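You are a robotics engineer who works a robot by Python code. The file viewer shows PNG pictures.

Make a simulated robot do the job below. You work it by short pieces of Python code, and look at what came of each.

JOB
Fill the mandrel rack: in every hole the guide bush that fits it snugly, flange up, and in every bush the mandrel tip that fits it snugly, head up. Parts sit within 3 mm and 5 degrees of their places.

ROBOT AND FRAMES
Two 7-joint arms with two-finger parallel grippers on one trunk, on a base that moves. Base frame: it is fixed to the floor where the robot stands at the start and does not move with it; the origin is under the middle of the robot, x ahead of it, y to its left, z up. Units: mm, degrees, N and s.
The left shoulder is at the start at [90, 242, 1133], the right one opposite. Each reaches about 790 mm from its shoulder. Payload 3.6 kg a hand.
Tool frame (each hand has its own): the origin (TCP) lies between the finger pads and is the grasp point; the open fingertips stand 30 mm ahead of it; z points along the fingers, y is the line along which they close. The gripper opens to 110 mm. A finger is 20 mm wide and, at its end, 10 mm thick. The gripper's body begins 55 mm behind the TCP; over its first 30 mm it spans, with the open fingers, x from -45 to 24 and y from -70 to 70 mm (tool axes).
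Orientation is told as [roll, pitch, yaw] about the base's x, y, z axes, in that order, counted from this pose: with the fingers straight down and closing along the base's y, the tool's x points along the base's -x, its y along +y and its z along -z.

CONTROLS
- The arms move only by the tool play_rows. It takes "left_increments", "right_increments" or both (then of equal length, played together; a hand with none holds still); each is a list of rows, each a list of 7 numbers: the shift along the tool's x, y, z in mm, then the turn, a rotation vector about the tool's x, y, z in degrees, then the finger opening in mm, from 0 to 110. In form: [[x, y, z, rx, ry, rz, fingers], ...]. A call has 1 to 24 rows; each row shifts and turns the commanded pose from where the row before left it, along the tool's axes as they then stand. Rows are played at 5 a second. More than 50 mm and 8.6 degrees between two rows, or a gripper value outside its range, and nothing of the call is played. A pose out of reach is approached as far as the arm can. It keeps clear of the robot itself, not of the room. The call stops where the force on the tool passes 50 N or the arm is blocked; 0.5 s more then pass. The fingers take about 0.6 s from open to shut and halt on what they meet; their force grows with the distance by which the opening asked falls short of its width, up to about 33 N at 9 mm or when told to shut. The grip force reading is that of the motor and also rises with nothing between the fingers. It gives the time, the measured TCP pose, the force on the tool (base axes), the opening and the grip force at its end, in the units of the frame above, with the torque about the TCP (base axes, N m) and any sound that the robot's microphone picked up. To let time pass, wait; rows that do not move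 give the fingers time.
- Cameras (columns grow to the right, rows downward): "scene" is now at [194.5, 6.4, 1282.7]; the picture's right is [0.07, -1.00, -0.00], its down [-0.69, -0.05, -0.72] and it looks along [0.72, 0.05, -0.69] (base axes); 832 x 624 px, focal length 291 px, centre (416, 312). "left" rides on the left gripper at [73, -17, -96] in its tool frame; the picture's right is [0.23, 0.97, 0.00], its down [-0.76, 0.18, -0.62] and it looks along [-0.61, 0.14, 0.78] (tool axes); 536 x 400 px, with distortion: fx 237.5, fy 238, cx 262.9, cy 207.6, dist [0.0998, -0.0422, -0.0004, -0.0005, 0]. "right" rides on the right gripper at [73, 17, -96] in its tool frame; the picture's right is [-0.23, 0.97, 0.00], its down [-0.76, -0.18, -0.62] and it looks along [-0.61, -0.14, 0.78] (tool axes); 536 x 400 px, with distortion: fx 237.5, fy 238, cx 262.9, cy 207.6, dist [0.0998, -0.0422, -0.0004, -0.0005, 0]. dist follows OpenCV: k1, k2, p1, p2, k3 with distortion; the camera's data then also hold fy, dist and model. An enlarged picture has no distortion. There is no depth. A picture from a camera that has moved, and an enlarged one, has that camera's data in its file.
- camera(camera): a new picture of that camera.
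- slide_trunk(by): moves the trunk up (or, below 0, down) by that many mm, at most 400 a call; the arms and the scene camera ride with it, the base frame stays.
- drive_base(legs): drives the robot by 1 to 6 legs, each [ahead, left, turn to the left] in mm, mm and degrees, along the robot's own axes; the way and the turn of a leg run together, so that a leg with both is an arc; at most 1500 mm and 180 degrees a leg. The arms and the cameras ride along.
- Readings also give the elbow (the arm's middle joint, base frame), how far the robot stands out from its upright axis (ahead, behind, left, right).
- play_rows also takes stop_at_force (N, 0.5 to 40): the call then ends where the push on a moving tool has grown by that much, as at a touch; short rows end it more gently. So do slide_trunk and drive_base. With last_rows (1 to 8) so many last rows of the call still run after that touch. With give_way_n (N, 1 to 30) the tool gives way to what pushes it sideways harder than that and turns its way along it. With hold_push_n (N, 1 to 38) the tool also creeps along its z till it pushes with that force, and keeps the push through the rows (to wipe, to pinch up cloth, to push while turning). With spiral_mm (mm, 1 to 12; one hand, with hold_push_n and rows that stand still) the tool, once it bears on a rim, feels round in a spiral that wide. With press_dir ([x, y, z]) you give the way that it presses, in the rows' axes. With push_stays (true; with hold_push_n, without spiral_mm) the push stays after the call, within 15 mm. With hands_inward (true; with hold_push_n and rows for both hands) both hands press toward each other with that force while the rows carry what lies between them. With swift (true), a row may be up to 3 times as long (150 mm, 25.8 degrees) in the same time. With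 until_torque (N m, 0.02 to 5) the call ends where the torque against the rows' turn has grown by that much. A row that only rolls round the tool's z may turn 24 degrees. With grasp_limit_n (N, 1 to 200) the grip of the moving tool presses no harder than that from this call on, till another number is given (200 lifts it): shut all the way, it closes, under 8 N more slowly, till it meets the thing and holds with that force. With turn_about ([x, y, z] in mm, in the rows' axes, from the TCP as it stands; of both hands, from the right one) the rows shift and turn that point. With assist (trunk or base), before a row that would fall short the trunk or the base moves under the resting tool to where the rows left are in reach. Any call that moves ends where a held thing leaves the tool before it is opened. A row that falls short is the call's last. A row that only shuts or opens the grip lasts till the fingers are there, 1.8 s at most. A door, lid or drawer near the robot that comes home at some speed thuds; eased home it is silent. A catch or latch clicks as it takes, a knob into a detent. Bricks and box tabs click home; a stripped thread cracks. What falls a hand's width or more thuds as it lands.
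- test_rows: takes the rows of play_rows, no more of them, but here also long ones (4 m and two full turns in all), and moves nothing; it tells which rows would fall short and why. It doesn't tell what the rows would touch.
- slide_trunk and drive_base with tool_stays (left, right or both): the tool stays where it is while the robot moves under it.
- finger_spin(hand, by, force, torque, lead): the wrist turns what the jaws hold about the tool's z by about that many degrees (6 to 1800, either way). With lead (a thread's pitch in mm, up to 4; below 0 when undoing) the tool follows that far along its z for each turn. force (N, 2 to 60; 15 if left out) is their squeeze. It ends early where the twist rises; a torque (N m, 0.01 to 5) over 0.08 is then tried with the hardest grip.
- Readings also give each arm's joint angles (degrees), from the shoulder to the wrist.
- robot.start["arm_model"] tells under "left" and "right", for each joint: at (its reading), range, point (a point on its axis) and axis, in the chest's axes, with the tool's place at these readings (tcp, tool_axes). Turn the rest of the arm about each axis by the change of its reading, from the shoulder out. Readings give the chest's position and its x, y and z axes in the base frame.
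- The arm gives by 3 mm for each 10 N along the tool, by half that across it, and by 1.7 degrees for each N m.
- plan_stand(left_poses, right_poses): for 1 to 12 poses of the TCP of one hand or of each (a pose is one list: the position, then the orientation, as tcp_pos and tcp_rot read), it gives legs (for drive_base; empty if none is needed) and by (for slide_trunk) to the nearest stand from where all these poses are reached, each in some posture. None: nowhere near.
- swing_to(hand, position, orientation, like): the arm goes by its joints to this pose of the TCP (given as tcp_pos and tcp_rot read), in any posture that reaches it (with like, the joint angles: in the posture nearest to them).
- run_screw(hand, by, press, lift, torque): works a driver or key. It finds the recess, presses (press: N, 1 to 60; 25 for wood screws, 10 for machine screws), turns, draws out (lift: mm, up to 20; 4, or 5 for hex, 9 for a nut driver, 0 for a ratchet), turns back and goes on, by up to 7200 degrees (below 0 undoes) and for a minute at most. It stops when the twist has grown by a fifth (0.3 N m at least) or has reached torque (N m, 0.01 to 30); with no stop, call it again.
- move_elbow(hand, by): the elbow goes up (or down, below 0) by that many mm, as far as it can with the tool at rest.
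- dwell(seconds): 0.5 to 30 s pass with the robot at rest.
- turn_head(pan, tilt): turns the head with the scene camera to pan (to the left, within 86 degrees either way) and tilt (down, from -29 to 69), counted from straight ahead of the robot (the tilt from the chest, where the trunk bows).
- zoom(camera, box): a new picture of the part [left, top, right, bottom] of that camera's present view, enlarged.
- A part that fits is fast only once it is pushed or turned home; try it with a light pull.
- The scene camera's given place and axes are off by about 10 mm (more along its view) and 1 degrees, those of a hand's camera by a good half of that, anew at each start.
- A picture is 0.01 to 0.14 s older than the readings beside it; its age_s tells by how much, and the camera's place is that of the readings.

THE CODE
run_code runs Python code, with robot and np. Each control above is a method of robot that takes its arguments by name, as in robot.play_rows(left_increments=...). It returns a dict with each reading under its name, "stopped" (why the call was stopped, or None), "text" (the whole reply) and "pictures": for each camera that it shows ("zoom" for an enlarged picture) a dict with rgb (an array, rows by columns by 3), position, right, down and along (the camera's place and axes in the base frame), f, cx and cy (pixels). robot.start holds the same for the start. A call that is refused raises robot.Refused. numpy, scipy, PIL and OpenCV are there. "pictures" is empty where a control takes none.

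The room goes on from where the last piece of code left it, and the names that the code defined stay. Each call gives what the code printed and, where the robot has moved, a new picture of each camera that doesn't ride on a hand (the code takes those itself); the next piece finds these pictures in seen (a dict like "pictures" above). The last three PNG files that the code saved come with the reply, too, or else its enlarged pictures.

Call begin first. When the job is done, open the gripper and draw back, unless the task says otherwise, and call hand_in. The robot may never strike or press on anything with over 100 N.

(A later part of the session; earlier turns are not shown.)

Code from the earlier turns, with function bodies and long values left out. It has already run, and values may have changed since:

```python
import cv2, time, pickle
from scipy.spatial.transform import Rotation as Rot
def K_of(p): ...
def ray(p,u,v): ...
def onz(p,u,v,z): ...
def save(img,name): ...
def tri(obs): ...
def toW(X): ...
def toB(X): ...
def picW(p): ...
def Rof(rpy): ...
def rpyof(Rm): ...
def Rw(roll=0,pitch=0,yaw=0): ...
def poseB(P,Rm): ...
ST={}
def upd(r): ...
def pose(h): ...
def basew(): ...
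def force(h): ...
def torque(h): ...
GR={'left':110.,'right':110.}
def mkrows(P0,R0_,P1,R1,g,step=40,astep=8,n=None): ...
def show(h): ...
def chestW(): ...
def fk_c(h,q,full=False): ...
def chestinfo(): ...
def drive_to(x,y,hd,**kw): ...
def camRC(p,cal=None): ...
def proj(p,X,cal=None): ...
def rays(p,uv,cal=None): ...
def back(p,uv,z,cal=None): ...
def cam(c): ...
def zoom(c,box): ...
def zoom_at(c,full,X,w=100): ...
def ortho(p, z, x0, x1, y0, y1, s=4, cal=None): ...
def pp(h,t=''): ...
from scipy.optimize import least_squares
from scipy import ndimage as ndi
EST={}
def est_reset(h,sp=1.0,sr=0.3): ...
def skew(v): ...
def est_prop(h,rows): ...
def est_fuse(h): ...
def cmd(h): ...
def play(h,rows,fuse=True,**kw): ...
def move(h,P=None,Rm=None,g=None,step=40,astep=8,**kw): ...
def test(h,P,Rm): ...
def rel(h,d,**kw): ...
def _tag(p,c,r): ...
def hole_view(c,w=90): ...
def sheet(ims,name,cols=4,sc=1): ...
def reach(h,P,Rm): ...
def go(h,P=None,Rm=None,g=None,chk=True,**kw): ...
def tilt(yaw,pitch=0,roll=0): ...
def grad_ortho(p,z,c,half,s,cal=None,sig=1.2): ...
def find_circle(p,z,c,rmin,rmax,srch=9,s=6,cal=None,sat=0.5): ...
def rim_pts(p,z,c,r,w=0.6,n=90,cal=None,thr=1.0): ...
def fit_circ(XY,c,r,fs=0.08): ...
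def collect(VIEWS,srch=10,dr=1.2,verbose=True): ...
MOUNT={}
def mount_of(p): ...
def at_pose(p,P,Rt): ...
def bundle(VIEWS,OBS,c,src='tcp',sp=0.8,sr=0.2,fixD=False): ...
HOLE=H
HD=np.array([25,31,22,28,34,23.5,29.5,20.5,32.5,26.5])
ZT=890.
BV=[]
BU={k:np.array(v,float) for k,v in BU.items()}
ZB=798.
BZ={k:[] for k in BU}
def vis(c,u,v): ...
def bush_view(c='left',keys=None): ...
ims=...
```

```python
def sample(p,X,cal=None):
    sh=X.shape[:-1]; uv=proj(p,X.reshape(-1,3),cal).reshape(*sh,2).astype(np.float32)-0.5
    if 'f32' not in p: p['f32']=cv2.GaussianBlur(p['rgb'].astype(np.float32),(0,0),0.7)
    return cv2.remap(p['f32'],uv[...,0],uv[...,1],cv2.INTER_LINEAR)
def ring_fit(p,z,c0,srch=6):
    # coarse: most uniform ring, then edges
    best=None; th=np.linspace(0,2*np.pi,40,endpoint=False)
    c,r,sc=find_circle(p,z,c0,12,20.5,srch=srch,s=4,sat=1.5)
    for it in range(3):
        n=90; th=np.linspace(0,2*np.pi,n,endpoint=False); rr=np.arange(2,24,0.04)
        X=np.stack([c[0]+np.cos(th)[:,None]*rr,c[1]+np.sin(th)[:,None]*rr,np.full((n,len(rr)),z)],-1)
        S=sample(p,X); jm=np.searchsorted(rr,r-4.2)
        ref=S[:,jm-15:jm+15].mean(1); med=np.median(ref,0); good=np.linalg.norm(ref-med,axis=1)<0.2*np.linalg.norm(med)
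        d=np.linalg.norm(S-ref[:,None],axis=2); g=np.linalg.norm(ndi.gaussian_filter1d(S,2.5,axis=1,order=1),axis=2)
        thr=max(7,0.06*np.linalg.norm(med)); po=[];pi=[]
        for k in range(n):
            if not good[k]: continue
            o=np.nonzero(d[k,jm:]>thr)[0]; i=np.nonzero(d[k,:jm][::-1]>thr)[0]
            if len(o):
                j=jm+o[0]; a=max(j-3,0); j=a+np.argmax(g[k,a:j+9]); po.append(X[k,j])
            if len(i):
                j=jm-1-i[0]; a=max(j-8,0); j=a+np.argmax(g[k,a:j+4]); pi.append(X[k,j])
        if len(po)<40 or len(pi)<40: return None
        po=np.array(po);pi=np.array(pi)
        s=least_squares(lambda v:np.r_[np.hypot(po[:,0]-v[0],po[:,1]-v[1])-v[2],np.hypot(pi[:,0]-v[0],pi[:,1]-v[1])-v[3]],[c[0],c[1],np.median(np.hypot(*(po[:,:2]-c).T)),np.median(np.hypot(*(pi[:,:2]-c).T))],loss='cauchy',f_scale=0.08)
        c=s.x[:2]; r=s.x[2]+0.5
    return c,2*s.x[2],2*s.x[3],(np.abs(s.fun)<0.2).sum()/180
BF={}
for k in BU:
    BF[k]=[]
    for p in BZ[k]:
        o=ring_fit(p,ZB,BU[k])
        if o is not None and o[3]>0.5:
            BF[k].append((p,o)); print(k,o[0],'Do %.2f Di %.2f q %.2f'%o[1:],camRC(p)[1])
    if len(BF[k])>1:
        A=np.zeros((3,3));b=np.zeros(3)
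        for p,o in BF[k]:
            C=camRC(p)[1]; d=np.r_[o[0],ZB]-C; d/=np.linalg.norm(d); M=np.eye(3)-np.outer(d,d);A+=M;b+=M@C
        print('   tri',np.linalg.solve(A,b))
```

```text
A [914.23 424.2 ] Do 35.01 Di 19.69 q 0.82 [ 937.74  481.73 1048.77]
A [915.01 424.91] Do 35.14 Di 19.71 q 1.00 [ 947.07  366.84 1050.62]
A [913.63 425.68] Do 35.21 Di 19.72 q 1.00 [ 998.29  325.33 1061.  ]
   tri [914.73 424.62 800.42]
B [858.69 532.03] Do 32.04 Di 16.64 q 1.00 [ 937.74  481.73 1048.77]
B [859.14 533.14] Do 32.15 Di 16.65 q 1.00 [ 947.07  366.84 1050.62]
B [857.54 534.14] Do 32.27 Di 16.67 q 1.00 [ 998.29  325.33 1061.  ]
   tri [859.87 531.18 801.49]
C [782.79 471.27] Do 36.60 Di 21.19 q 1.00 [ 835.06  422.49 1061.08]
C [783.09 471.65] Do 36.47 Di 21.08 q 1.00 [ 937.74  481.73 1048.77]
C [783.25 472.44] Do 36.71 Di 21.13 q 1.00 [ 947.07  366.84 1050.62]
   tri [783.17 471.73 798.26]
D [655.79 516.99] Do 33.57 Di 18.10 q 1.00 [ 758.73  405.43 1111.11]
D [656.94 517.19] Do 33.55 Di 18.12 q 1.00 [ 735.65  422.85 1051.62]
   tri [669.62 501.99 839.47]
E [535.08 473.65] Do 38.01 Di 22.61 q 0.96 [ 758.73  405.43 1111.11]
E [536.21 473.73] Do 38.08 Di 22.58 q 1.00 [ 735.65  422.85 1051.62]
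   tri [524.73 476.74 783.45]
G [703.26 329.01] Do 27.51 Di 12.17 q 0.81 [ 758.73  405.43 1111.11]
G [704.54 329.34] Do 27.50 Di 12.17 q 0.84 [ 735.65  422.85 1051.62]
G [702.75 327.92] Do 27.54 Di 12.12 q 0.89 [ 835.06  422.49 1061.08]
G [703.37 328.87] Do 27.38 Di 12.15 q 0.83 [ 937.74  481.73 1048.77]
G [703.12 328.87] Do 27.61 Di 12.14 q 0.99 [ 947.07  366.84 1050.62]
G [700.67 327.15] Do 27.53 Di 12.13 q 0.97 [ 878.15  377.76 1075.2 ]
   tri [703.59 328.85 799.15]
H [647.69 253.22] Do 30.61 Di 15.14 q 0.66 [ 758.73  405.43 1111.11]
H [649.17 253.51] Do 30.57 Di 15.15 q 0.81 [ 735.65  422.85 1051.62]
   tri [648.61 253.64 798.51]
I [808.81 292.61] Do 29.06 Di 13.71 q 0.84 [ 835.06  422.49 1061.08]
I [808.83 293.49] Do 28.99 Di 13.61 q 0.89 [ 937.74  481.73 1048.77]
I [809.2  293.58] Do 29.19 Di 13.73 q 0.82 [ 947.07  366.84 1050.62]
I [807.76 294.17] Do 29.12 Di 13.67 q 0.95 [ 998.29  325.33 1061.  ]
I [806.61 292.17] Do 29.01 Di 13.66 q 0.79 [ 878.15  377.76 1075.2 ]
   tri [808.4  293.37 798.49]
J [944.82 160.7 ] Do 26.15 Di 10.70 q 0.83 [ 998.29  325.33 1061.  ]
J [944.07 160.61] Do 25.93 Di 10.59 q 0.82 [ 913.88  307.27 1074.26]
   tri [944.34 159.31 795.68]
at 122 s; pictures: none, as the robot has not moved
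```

```python
TIPOF={'J':8,'G':9.5,'I':11,'H':12.5,'B':14,'D':15.5,'A':17,'C':18.5,'E':20,'F':21.5}
HOLEOF={k:int(np.argmin(np.abs(HD-(t+12.5)))) for k,t in TIPOF.items()}; print(HOLEOF)
ZB=798.3
def circ(c,r,z,n=90):
    th=np.linspace(0,2*np.pi,n); return np.c_[c[0]+r*np.cos(th),c[1]+r*np.sin(th),np.full(n,z)]
def draw(im,p,X,col=(255,0,0),dots=False):
    uv=proj(p,X)-0.5
    if dots:
        for q in uv: cv2.circle(im,(int(round(q[0]*16)),int(round(q[1]*16))),12,col,-1,cv2.LINE_AA,4)
    else: cv2.polylines(im,[np.round(uv*16).astype(np.int32)],False,col,1,cv2.LINE_AA,4)
ims=[]
BF['F']=[]
for p in BZ['F']:
    o=ring_fit(p,ZB,[534.5,352],srch=4); print(o)
    BF['F'].append((p,o if o is not None else (np.array([534.,352]),0,0,0)))
for k in TIPOF:
    # most oblique view
    p,o=max(BF[k],key=lambda t:np.hypot(*(camRC(t[0])[1][:2]-t[1][0]))/(camRC(t[0])[1][2]-ZB))
    c=o[0]; C=camRC(p)[1]; d=c-C[:2]; d/=np.linalg.norm(d); nrm=np.array([-d[1],d[0]])
    # vertical plane through the axis, facing the camera
    ss=np.arange(-24,24,0.05); ws=[]
    for zz in np.arange(762,772,1.):
        X=np.c_[c[0]+nrm[0]*ss,c[1]+nrm[1]*ss,np.full(len(ss),zz)]
        S=sample(p,X[None])[0]; f=S[:,2]/(S[:,0]+1); m=f<0.5*(f[len(f)//2]+np.r_[f[:40],f[-40:]].mean())
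        j=np.nonzero(m)[0]; ws.append((j[-1]-j[0])*0.05)
    print(k,'tip',TIPOF[k],'body',np.median(ws).round(2),'hole',HD[HOLEOF[k]])
    im=p['rgb'].copy(); r=(TIPOF[k]+12)/2
    draw(im,p,circ(c,r,761.3,40),(0,255,255),True); draw(im,p,circ(c,r+4,790.3,40),(255,255,255),True); cv2.putText(im,k,(10,30),0,1,(255,255,255),2); ims.append(im)
sheet(ims,'a.png',4,0.85)
```

```text
{'J': 7, 'G': 2, 'I': 5, 'H': 0, 'B': 9, 'D': 3, 'A': 6, 'C': 1, 'E': 8, 'F': 4}
(array([533.43, 351.65]), np.float64(21.933631214040002), np.float64(10.101321449561382), np.float64(0.34444444444444444))
(array([534.88, 352.03]), np.float64(21.974554639264152), np.float64(10.42833642487258), np.float64(0.35555555555555557))
J tip 8 body 19.52 hole 20.5
G tip 9.5 body 20.58 hole 22.0
I tip 11 body 22.18 hole 23.5
H tip 12.5 body 23.52 hole 25.0
B tip 14 body 25.28 hole 26.5
D tip 15.5 body 31.45 hole 28.0
A tip 17 body 33.53 hole 29.5
C tip 18.5 body 29.35 hole 31.0
E tip 20 body 30.88 hole 32.5
F tip 21.5 body 32.15 hole 34.0
at 122 s; pictures: a.png
```

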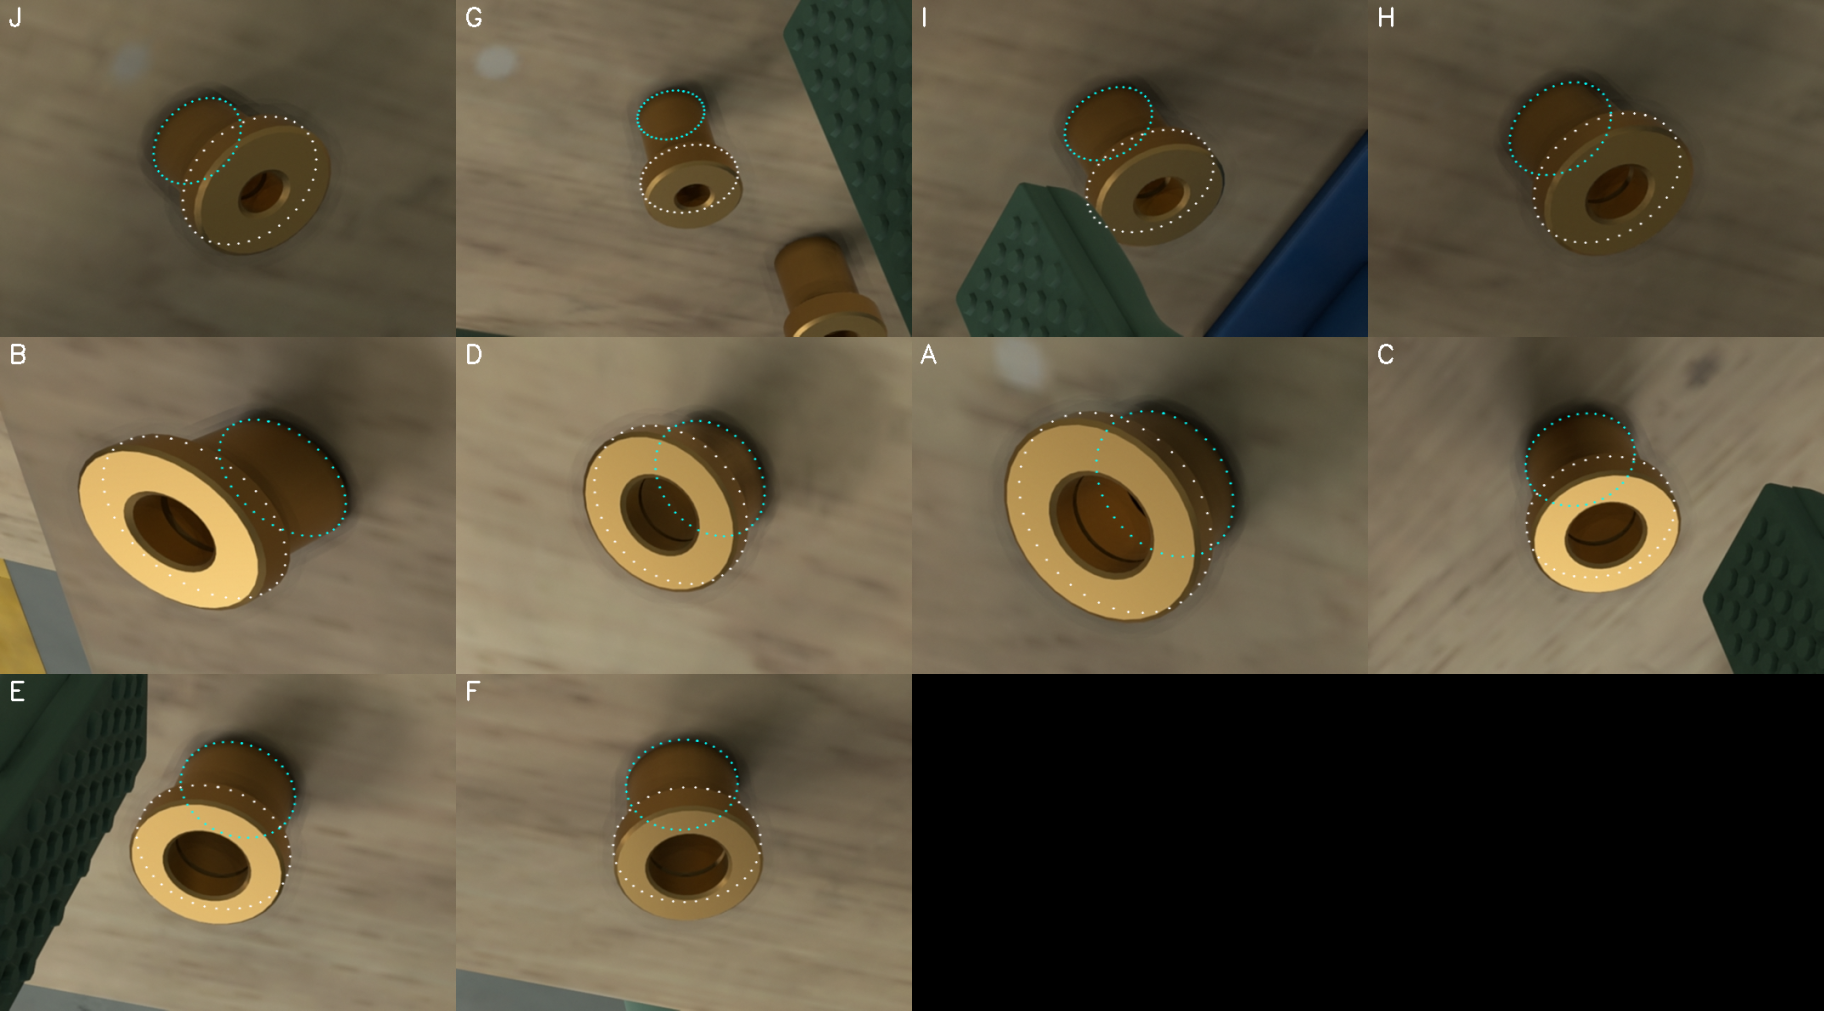

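```python
for k in BU:
    BU[k]=np.mean([o[0] for p,o in BF[k]],0)
print(BU)
def zc(h,X,w=90):
    # zoom on a world point, camera pose from the commanded pose
    base={'cam':h,'f':237.5,'fy':238.,'cx':262.9,'cy':207.6,'dist':np.array([0.0998,-0.0422,-0.0004,-0.0005,0]),'rgb':np.zeros((400,536,1))}
    F=at_pose(base,*cmd(h)); p=zoom_at(h,F,X,w); return at_pose(p,*cmd(h))
def grip(h,g,n=3,**kw):
    GR[h]=float(g); return play(h,[[0,0,0,0,0,0,GR[h]]]*n,fuse=False,**kw)
def settle(t=0.5): upd(robot.dwell(seconds=t))
def ring_fit2(p,z,c0,Do,Di,srch=5):
    c,r,sc=find_circle(p,z,c0,Do/2-0.3,Do/2+0.3,srch=srch,s=5,sat=1.5)
    c2,r2,sc2=find_circle(p,z,c0,Di/2-0.3,Di/2+0.3,srch=srch,s=5,sat=1.5)
    best=None
    for c in (c,c2):
      try:
        for it in range(3):
            n=90; th=np.linspace(0,2*np.pi,n,endpoint=False); rr=np.arange(2,24,0.04)
            X=np.stack([c[0]+np.cos(th)[:,None]*rr,c[1]+np.sin(th)[:,None]*rr,np.full((n,len(rr)),z)],-1)
            S=sample(p,X); jm=np.searchsorted(rr,(Do+Di)/4)
            ref=S[:,jm-15:jm+15].mean(1); br=ref[:,0]>1.08*ref[:,1]; med=np.median(ref[br],0); good=br&(np.linalg.norm(ref-med,axis=1)<0.25*np.linalg.norm(med))
            d=np.linalg.norm(S-ref[:,None],axis=2); g=np.linalg.norm(ndi.gaussian_filter1d(S,2.5,axis=1,order=1),axis=2)
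            thr=max(7,0.06*np.linalg.norm(med)); po=[];pi=[]
            for k in range(n):
                if not good[k]: continue
                o=np.nonzero(d[k,jm:]>thr)[0]; i=np.nonzero(d[k,:jm][::-1]>thr)[0]
                if len(o):
                    j=jm+o[0]; a=max(j-3,0); j=a+np.argmax(g[k,a:j+9]); po.append(X[k,j])
                if len(i):
                    j=jm-1-i[0]; a=max(j-8,0); j=a+np.argmax(g[k,a:j+4]); pi.append(X[k,j])
            po=np.array(po);pi=np.array(pi)
            f=lambda v:np.r_[np.hypot(po[:,0]-v[0],po[:,1]-v[1])-Do/2*v[2],np.hypot(pi[:,0]-v[0],pi[:,1]-v[1])-Di/2*v[2],(v[2]-1)*5]
            s=least_squares(f,[c[0],c[1],1],loss='cauchy',f_scale=0.3); s=least_squares(f,s.x,loss='cauchy',f_scale=0.08)
            c=s.x[:2]
        q=(np.abs(s.fun)<0.2).sum()/180
        if best is None or q>best[2]: best=(c,s.x[2],q)
      except Exception as e: pass
    return best
def dims(k): t=TIPOF[k]; return t+18.0,t+2.6
def approach_bush(k,yaw,h='left'):
    Rm=Rw(0,0,yaw); Do,Di=dims(k)
    go(h,[*BU[k],max(cmd(h)[0][2],960)],Rm,g=Do+2+26)
    for z in (880,848):
        go(h,[*BU[k],z],Rm); settle()
        p=zc(h,[*BU[k],ZB-5],110); o=ring_fit2(p,ZB,BU[k],Do,Di); print(k,z,o)
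        if o is not None and o[2]>0.5: BU[k]=o[0]
    return p
p=approach_bush('C',180)
F=cam('left'); sheet([p['rgb'],F['rgb']],'a.png',2)
```

```text
{'A': array([914.29, 424.93]), 'B': array([858.46, 533.1 ]), 'C': array([783.04, 471.79]), 'D': array([656.37, 517.09]), 'E': array([535.65, 473.69]), 'F': array([534.16, 351.84]), 'G': array([702.95, 328.53]), 'H': array([648.43, 253.36]), 'I': array([808.24, 293.2 ]), 'J': array([944.45, 160.65])}
C 880 (array([779.94, 469.89]), np.float64(1.0038019864147285), np.float64(0.8611111111111112))
C 848 (array([781.  , 468.93]), np.float64(1.0066883210738908), np.float64(0.7111111111111111))
at 126 s; pictures: scene, a.png
```

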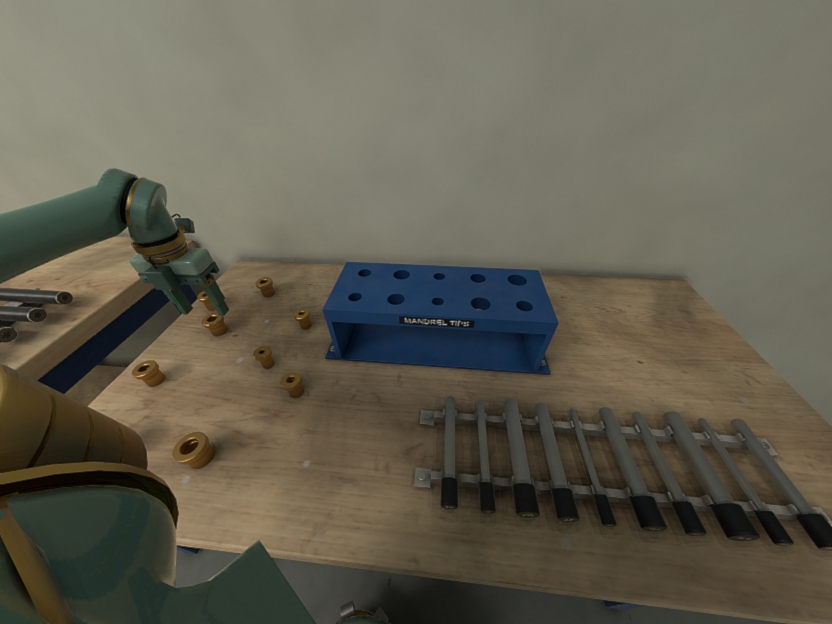

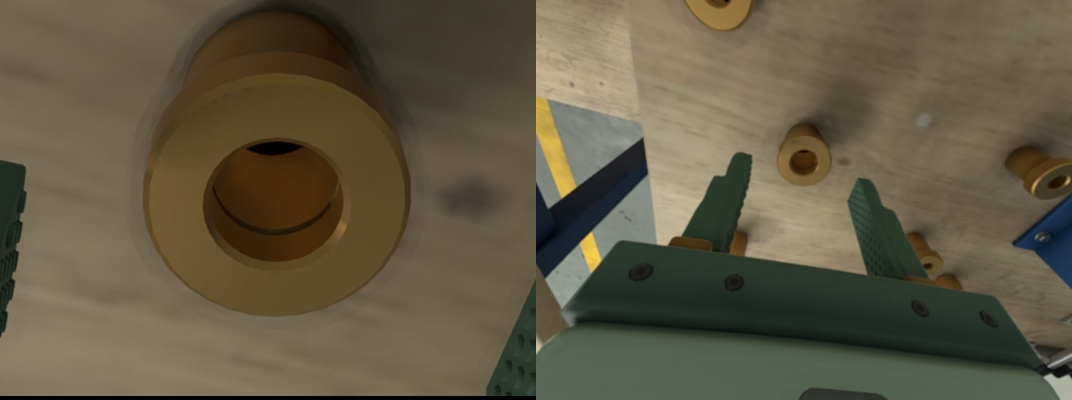

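```python
print('cmd',cmd('left')[0],rpyof(cmd('left')[1]),np.sqrt(np.diag(EST['left']['C'])))
show('left'); print(EST['left']['inn'])
def tcp_of(p):
    Rm,C=camRC(p,np.zeros(6)); M,t=MOUNT[p['cam']]; Rt=Rm@M.T; return C-Rt@t,Rt
print(tcp_of(F)[0],rpyof(tcp_of(F)[1]))
print(ST['left_joint angles']); chestinfo()
for i in range(3):
    rel('left',[0,0,3]); rel('left',[0,0,-3]); settle(); print(cmd('left')[0],pose('left')[0],rpyof(pose('left')[1]))
    p=zc('left',[*BU['C'],ZB-5],110); print(ring_fit2(p,ZB,BU['C'],*dims('C')))
```

```text
cmd [780.01 469.84 848.02] [  -0.01    0.01 -180.  ] [0.27 0.23 0.26 0.   0.   0.  ]
left P [780.69 470.83 846.7 ] rpy [  -0.2    0.1 -179.8] F [-0.32 -1.12  0.1 ] T [0.   0.03 0.  ] gap 64.4 gf 0.2
[ 0.98 -0.91  0.1   0.3  -0.1   0.2 ]
[782.06 472.75 846.58] [  -0.19    0.02 -179.77]
[112.4, 112.6, -96.8, 94.4, -127.2, 108.1, -17.5]
chest [ 247.52   39.83 1062.2 ] rel [  84.14  -55.56 1062.2 ] pitch 16.337808095148045 [-172.0, 591.0]
[780.01 469.79 847.93] [779.38 469.74 848.2 ] [  -0.2    0.1 -179.8]
(array([782.88, 469.5 ]), np.float64(0.9989251994519499), np.float64(0.6611111111111111))
[779.97 469.75 847.95] [779.71 468.95 848.3 ] [  -0.2    0.1 -179.8]
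(array([783.19, 469.83]), np.float64(0.9980996794281095), np.float64(0.6555555555555556))
[779.9  469.75 847.99] [780.   469.08 848.6 ] [  -0.2    0.1 -179.8]
(array([783.55, 469.18]), np.float64(0.9977254466774695), np.float64(0.6555555555555556))
at 131 s; pictures: scene, 353_zoom.png, 357_zoom.png, 361_zoom.png
```

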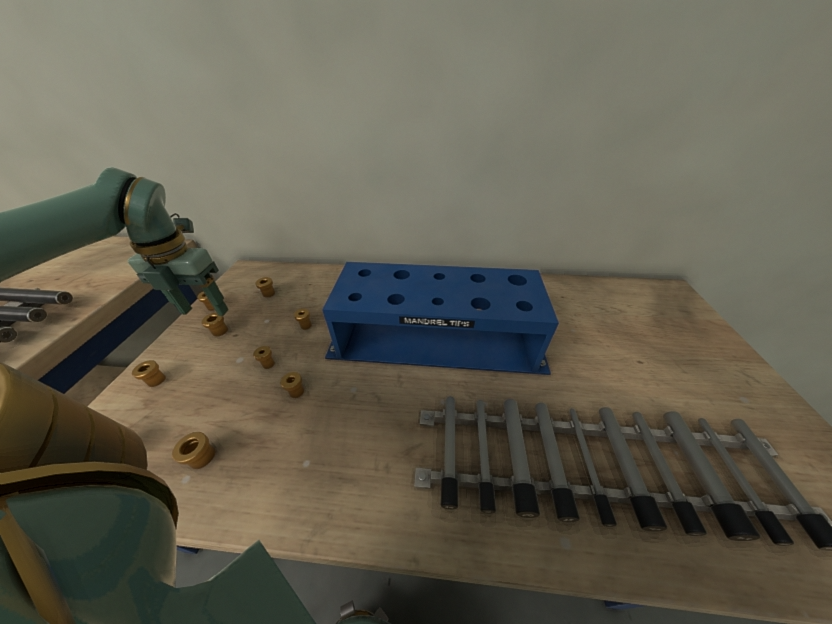

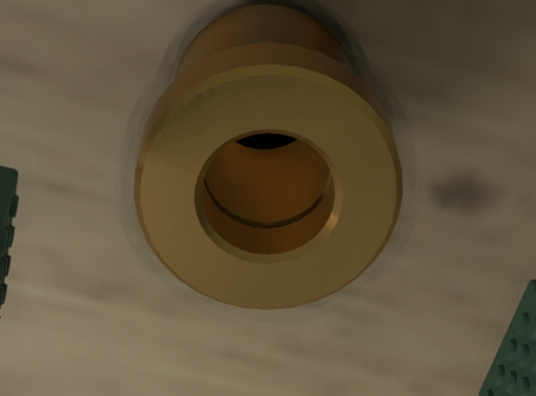

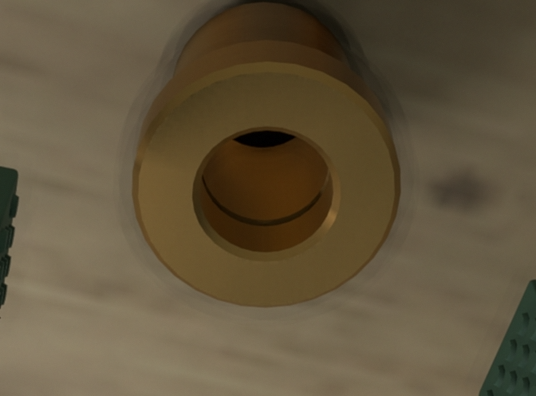

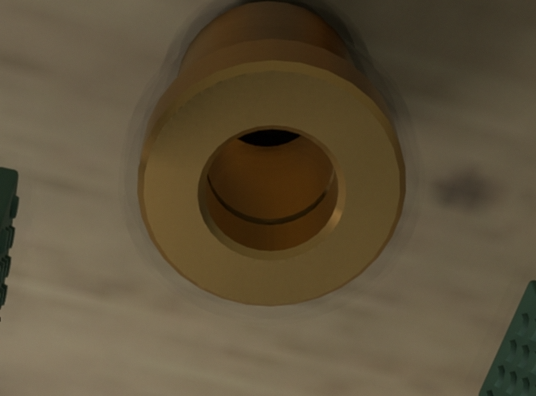

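```python
def bush_in_tool(h,k,zt=21.,xy=(0,0),w=130):
    # flange-top ring in the tool frame (tool taken as vertical at the commanded pose)
    P,Rm=cmd(h); X=P+Rm@np.array([xy[0],xy[1],zt]); p=zc(h,X,w)
    o=ring_fit2(p,X[2],X[:2],*dims(k))
    if o is None: return None,0,p
    C=camRC(p)[1]; Y=C+(np.r_[o[0],X[2]]-C)/o[1]
    return Rm.T@(Y-P),o[2],p
BU['C']=np.array([783.2,469.4])
go('left',[*BU['C'],819.5],step=15); settle()
t,q,p=bush_in_tool('left','C'); print(t,q); show('left')
```

```text
[-0.4  -0.28 20.8 ] 0.7166666666666667
left P [783.7  469.81 819.2 ] rpy [  -0.2    0.1 -179.8] F [0.94 0.61 0.4 ] T [-0.01  0.03  0.01] gap 64.4 gf 0.0
at 132 s; pictures: scene, 366_zoom.png
```

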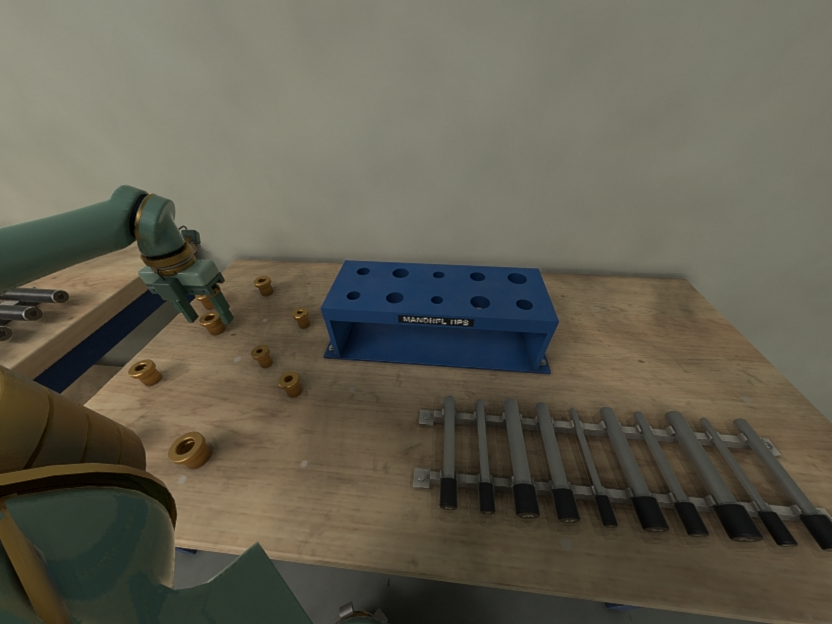

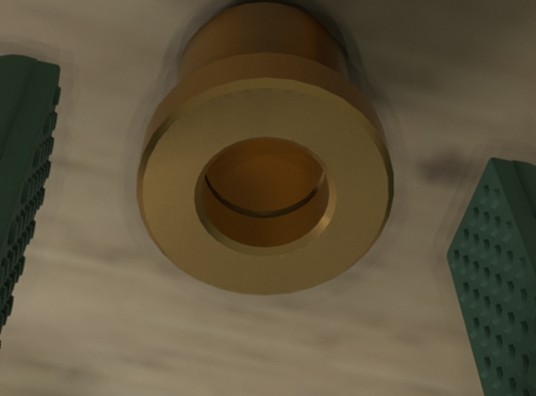

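```python
settle(); f0=force('left')
grip('left',44,1); grip('left',0,3,grasp_limit_n=20); settle(); show('left')
t,q,p1_=bush_in_tool('left','C'); print(t,q)
rel('left',[0,0,40],step=15); settle(); show('left')
t,q,p2_=bush_in_tool('left','C',zt=24); print(t,q)
sheet([p1_['rgb'],p2_['rgb'],cam('left')['rgb']],'a.png',3)
```

```text
left P [782.78 469.91 820.5 ] rpy [  -0.3    0.  -179.8] F [-1.67  1.04  1.5 ] T [-0.01  0.03 -0.03] gap 38.0 gf 20.2
[-0.01 -0.06 20.91] 0.5055555555555555
left P [782.83 471.33 859.1 ] rpy [  -0.2    0.  -179.8] F [-0.08 -0.35 -2.  ] T [ 0.    0.01 -0.01] gap 38.0 gf 19.4
[-0.05 -0.03 21.  ] 0.5055555555555555
at 136 s; pictures: scene, a.png
```

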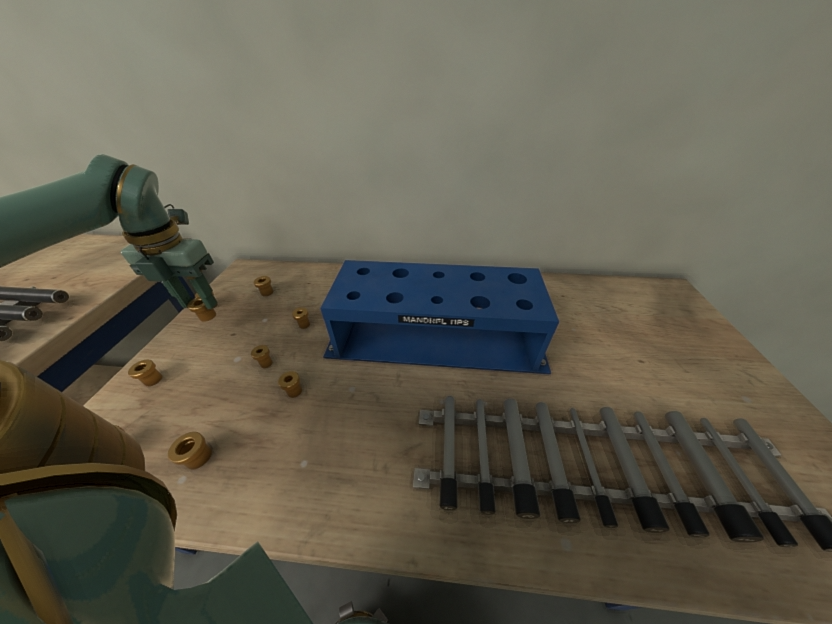

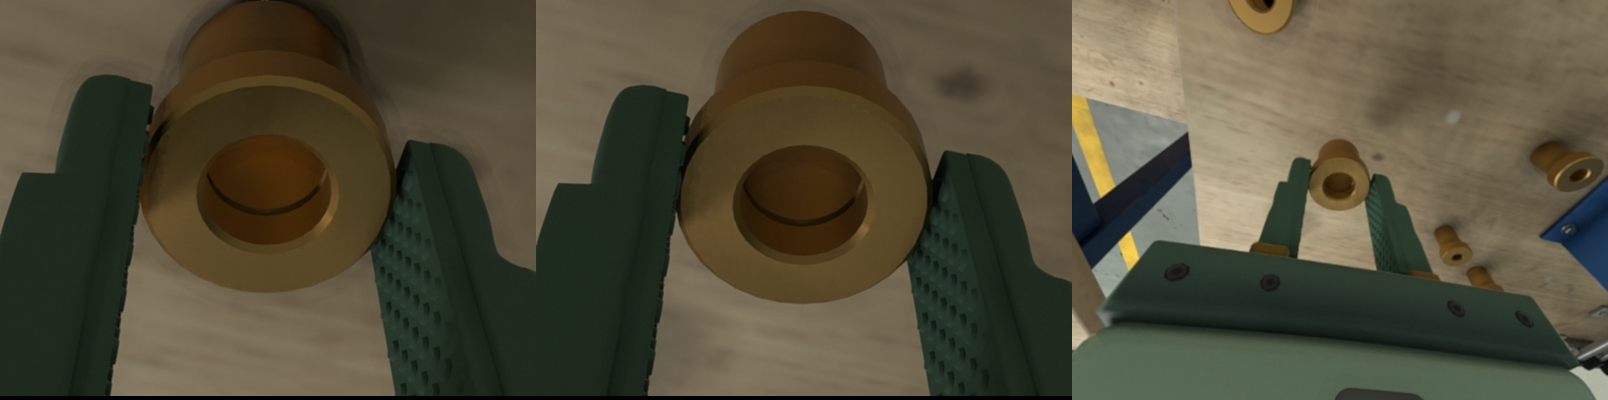

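```python
FILLED={}   # hole index -> bush key
TIPPED=set()
BASE={h:{'cam':h,'f':237.5,'fy':238.,'cx':262.9,'cy':207.6,'dist':np.array([0.0998,-0.0422,-0.0004,-0.0005,0]),'rgb':np.zeros((400,536,1))} for h in('left','right')}
def locate(h,skip=(),nmax=4,srch=5,near=None,verbose=False,sp=2.0,sr=0.35):
    P0,R0_=cmd(h); F=at_pose(BASE[h],P0,R0_); cand=[]
    for i in range(10):
        if i in skip or i in TIPPED: continue
        z=ZT+8 if i in FILLED else ZT; X=np.r_[HOLE[i],z]; Rm,C=camRC(F); Y=(X-C)@Rm
        if Y[2]<0.55*np.linalg.norm(Y): continue
        u,v=proj(F,X)[0]
        if vis(h,u,v): cand.append((np.linalg.norm(X-C),i,X))
    cand.sort(key=lambda t:t[0]); feats=[]; pics=[]
    for _,i,X in cand:
        if len(feats)>=nmax: break
        p=zc(h,X,100); pics.append(p)
        if i in FILLED:
            o=ring_fit2(p,X[2],X[:2],*dims(FILLED[i]),srch=srch)
            if o is None or o[2]<0.4: continue
            c,s=o[0],o[1]
        else:
            c,r,sc=find_circle(p,ZT,X[:2],HD[i]/2-0.4,HD[i]/2+0.4,srch=srch)
            uv=rim_pts(p,ZT,c,r)
            if len(uv)<50 or sc<0.42: continue
            c,r,res=fit_circ(back(p,uv,ZT),c,r)
            if (np.abs(res)<0.2).sum()<50: continue
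            s=2*r/HD[i]
        C=camRC(p)[1]; feats.append((i,R0_.T@(np.r_[c,X[2]]-C),R0_.T@(C-P0),s,X))
    if not feats: return None
    def f(x):
        Rt=Rot.from_rotvec(np.radians(x[3:])).as_matrix()@R0_; P=P0+x[:3]; res=[x/([sp]*3+[sr]*3)]
        for i,d,ct,s,X in feats:
            C=P+Rt@ct; D=Rt@d; lam=(X[2]-C[2])/D[2]; Y=C+lam*D
            res.append((Y[:2]-X[:2])/(0.2 if i in FILLED else 0.07)); res.append([(lam*s-1)/0.003])
        return np.concatenate(res)
    s=least_squares(f,np.zeros(6),loss='soft_l1',f_scale=2); x=s.x
    if verbose: print('  locate',[t[0] for t in feats],'dev',x,'res',np.abs(s.fun[6:]).max().round(1))
    locate.pics=pics
    return P0+x[:3],Rot.from_rotvec(np.radians(x[3:])).as_matrix()@R0_
def align(h,i,tb,zb,n=4,tol=0.3):
    # bring tool point tb over hole i, at height zb
    for it in range(n):
        settle(); o=locate(h,skip=(i,),verbose=True)
        if o is None: print('no features'); return None
        Y=o[0]+o[1]@tb; e=np.r_[HOLE[i],zb]-Y; print('  err',e)
        if np.hypot(*e[:2])<tol or it==n-1: return e
        move(h,cmd(h)[0]+np.r_[e[:2],e[2] if abs(e[2])>1.2 else 0]*(1 if it==0 else 0.8),fuse=False)
k='C';i=HOLEOF[k]; tb=t+[0,0,38]
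go('left',[*BU[k],990]); go('left',[*HOLE[i],990]); go('left',[*HOLE[i],ZT+tb[2]+5],step=20)
e=align('left',i,tb,ZT+4)
p=zc('left',[*HOLE[i],ZT+10],120); sheet([p['rgb'],cam('left')['rgb']],'a.png',2,1.5)
```

```text
locate [0, 2, 6, 5] dev [ 2.13 -0.08  0.49  0.25  0.11  0.11] res 0.9
  err [-2.34 -0.21 -1.54]
  locate [0, 2, 6, 5] dev [ 1.07 -0.5   0.81  0.26  0.08  0.1 ] res 0.9
  err [ 1.04  0.41 -0.32]
  locate [0, 2, 6, 5] dev [ 0.81 -0.14  0.56  0.26  0.1   0.1 ] res 1.0
  err [ 0.48 -0.28 -0.07]
  locate [0, 2, 6, 5] dev [ 0.01 -0.31 -0.7   0.26  0.09  0.1 ] res 1.0
  err [0.88 0.12 1.19]
at 144 s; pictures: scene, a.png
```

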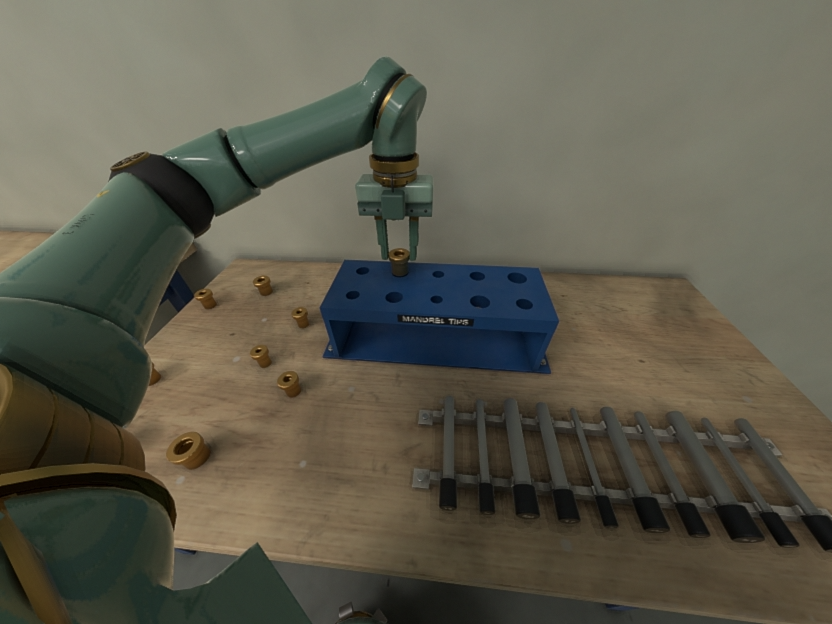

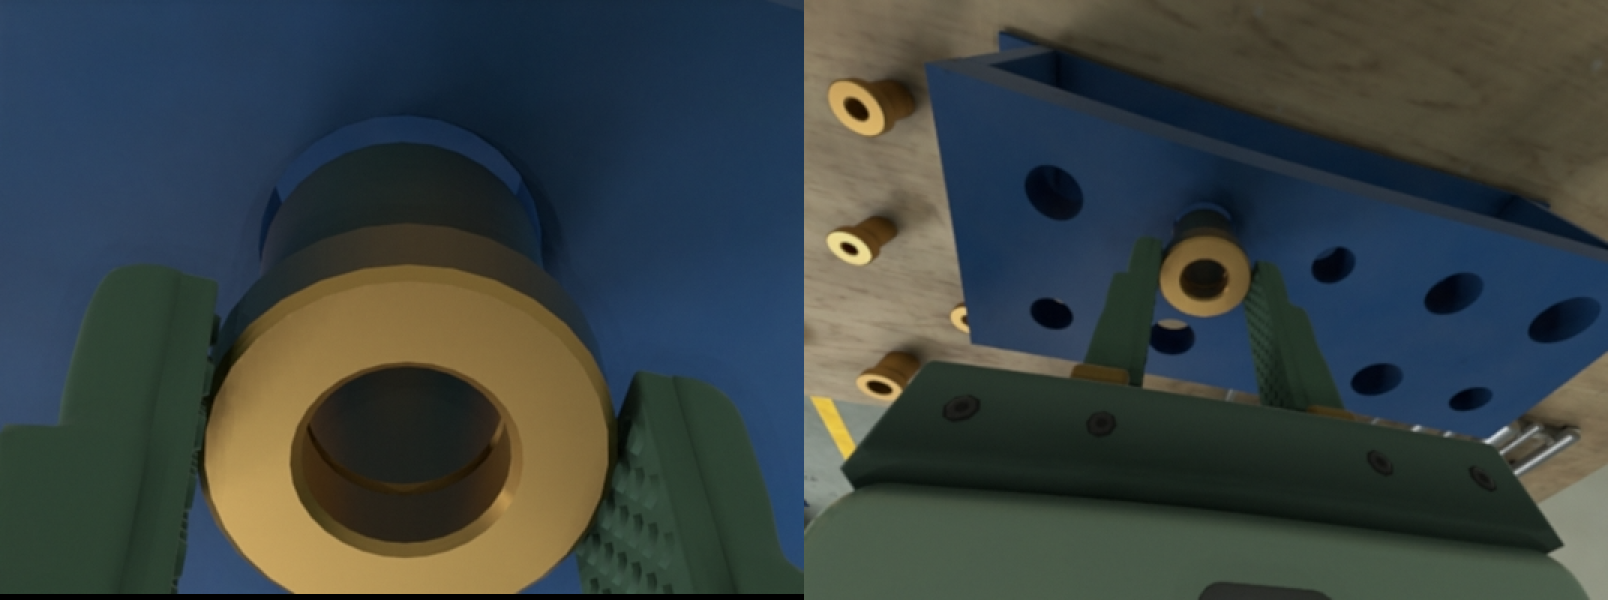

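```python
settle(); f0=force('left')
for s in range(9):
    rel('left',[0,0,-1.],fuse=False); settle(); f=force('left')-f0
    print(cmd('left')[0],pose('left')[0],f)
    if f[2]>4: break
o=locate('left',skip=(i,),verbose=True); print(o[0]+o[1]@tb-np.r_[HOLE[i],ZT])
p=zc('left',[*HOLE[i],ZT+10],120); sheet([p['rgb']],'a.png',1,1.5)
```

```text
[824.22  81.46 951.51] [825.28  81.95 950.7 ] [-0.32  1.21  0.2 ]
[824.22  81.46 950.51] [824.55  81.27 951.  ] [-1.19  0.53  0.2 ]
[824.22  81.46 949.51] [824.67  80.84 947.8 ] [0.04 1.13 0.8 ]
[824.22  81.46 948.51] [825.48  81.73 948.3 ] [-0.17  1.21  0.6 ]
[824.22  81.46 947.51] [823.83  81.01 947.1 ] [1.24 1.16 0.4 ]
[824.22  81.46 946.51] [825.83  81.65 945.8 ] [0.95 1.03 0.1 ]
[824.22  81.46 945.51] [824.31  82.83 945.1 ] [-0.57 -0.12  0.2 ]
[824.22  81.46 944.51] [824.31  82.83 945.1 ] [-0.51 -0.48 -0.6 ]
[824.22  81.46 943.51] [825.43  80.18 942.8 ] [0.24 0.91 0.7 ]
  locate [0, 2, 6, 5] dev [ 0.59  0.23 -1.13  0.27  0.1   0.1 ] res 0.9
[-0.32  0.43 -6.62]
at 154 s; pictures: scene, a.png
```

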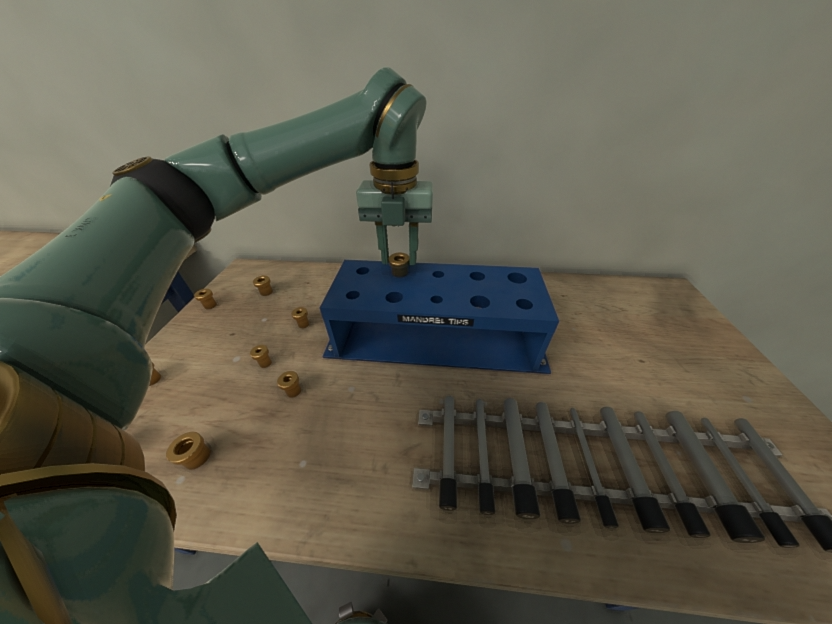

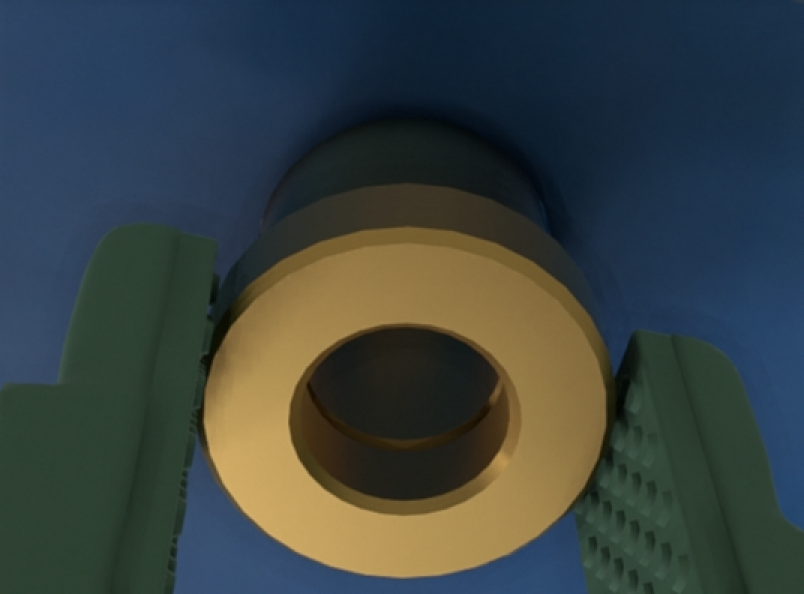

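```python
def finish_bush(h,k):
    i=HOLEOF[k]
    P=cmd(h)[0]; r=move(h,[P[0],P[1],921.5],step=5,stop_at_force=8,fuse=False); settle(); show(h)
    if r['stopped'] and pose(h)[0][2]>924: print('NOT DOWN'); return False
    grip(h,dims(k)[0]+2+14,3); settle()
    rel(h,[0,0,30],step=15); settle()
    o=locate(h,skip=(i,),verbose=True)
    p=zc(h,[*HOLE[i],ZT+6],110)
    if o is not None: p=at_pose(p,*o)
    rf=ring_fit2(p,ZT+8,HOLE[i],*dims(k)); C=camRC(p)[1]; Y=C+(np.r_[rf[0],ZT+8]-C)/rf[1]
    print('seated',k,Y-np.r_[HOLE[i],ZT+8],rf[2]); FILLED[i]=k; finish_bush.p=p
    return True
finish_bush('left','C'); save(finish_bush.p['rgb'],'a.png')
```

```text
left P [824.79  80.13 920.9 ] rpy [  -0.2    0.1 -179.8] F [ 2.96 -0.38  1.2 ] T [-0.   -0.03  0.03] gap 37.4 gf 19.9
  locate [0, 2, 6, 5] dev [ 0.29  0.66 -0.64  0.19  0.    0.12] res 0.9
seated C [-0.46 -0.13  1.82] 0.9833333333333333
at 158 s; pictures: scene, a.png
```

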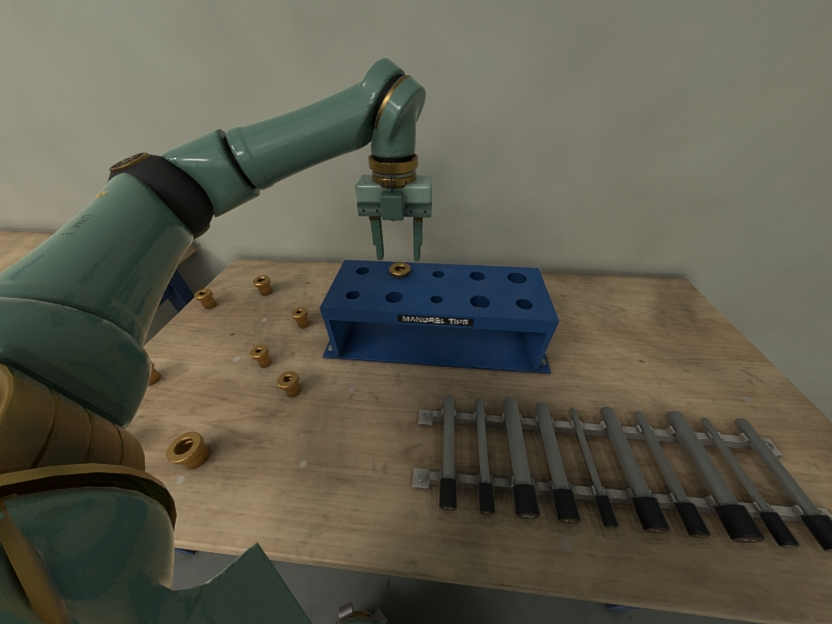

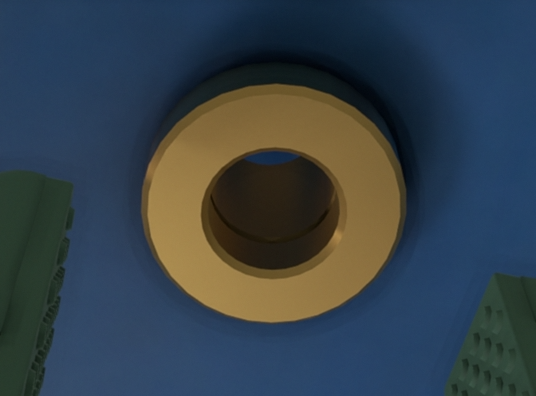

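```python
Z=zoom('scene',[370,250,430,295]); save(Z['rgb'],'a.png')
p=BF['B'][-1][0]; c=BF['B'][-1][1][0]
im=p['rgb'].copy()
im=cv2.resize(im,None,fx=2,fy=2,interpolation=cv2.INTER_CUBIC); q=dict(p); q['f']=p['f']*2;q['cx']=p['cx']*2;q['cy']=p['cy']*2
draw(im,q,circ(c,17,790.3,40),(255,255,255),True);draw(im,q,circ(c,17,788.3,40),(0,255,255),True);draw(im,q,circ(c,17,797.3,40),(255,0,255),True); draw(im,q,circ(c,7.3,788.3,40),(0,255,255),True)
save(im,'b.png')
```

```text
at 158 s; pictures: a.png, b.png
```

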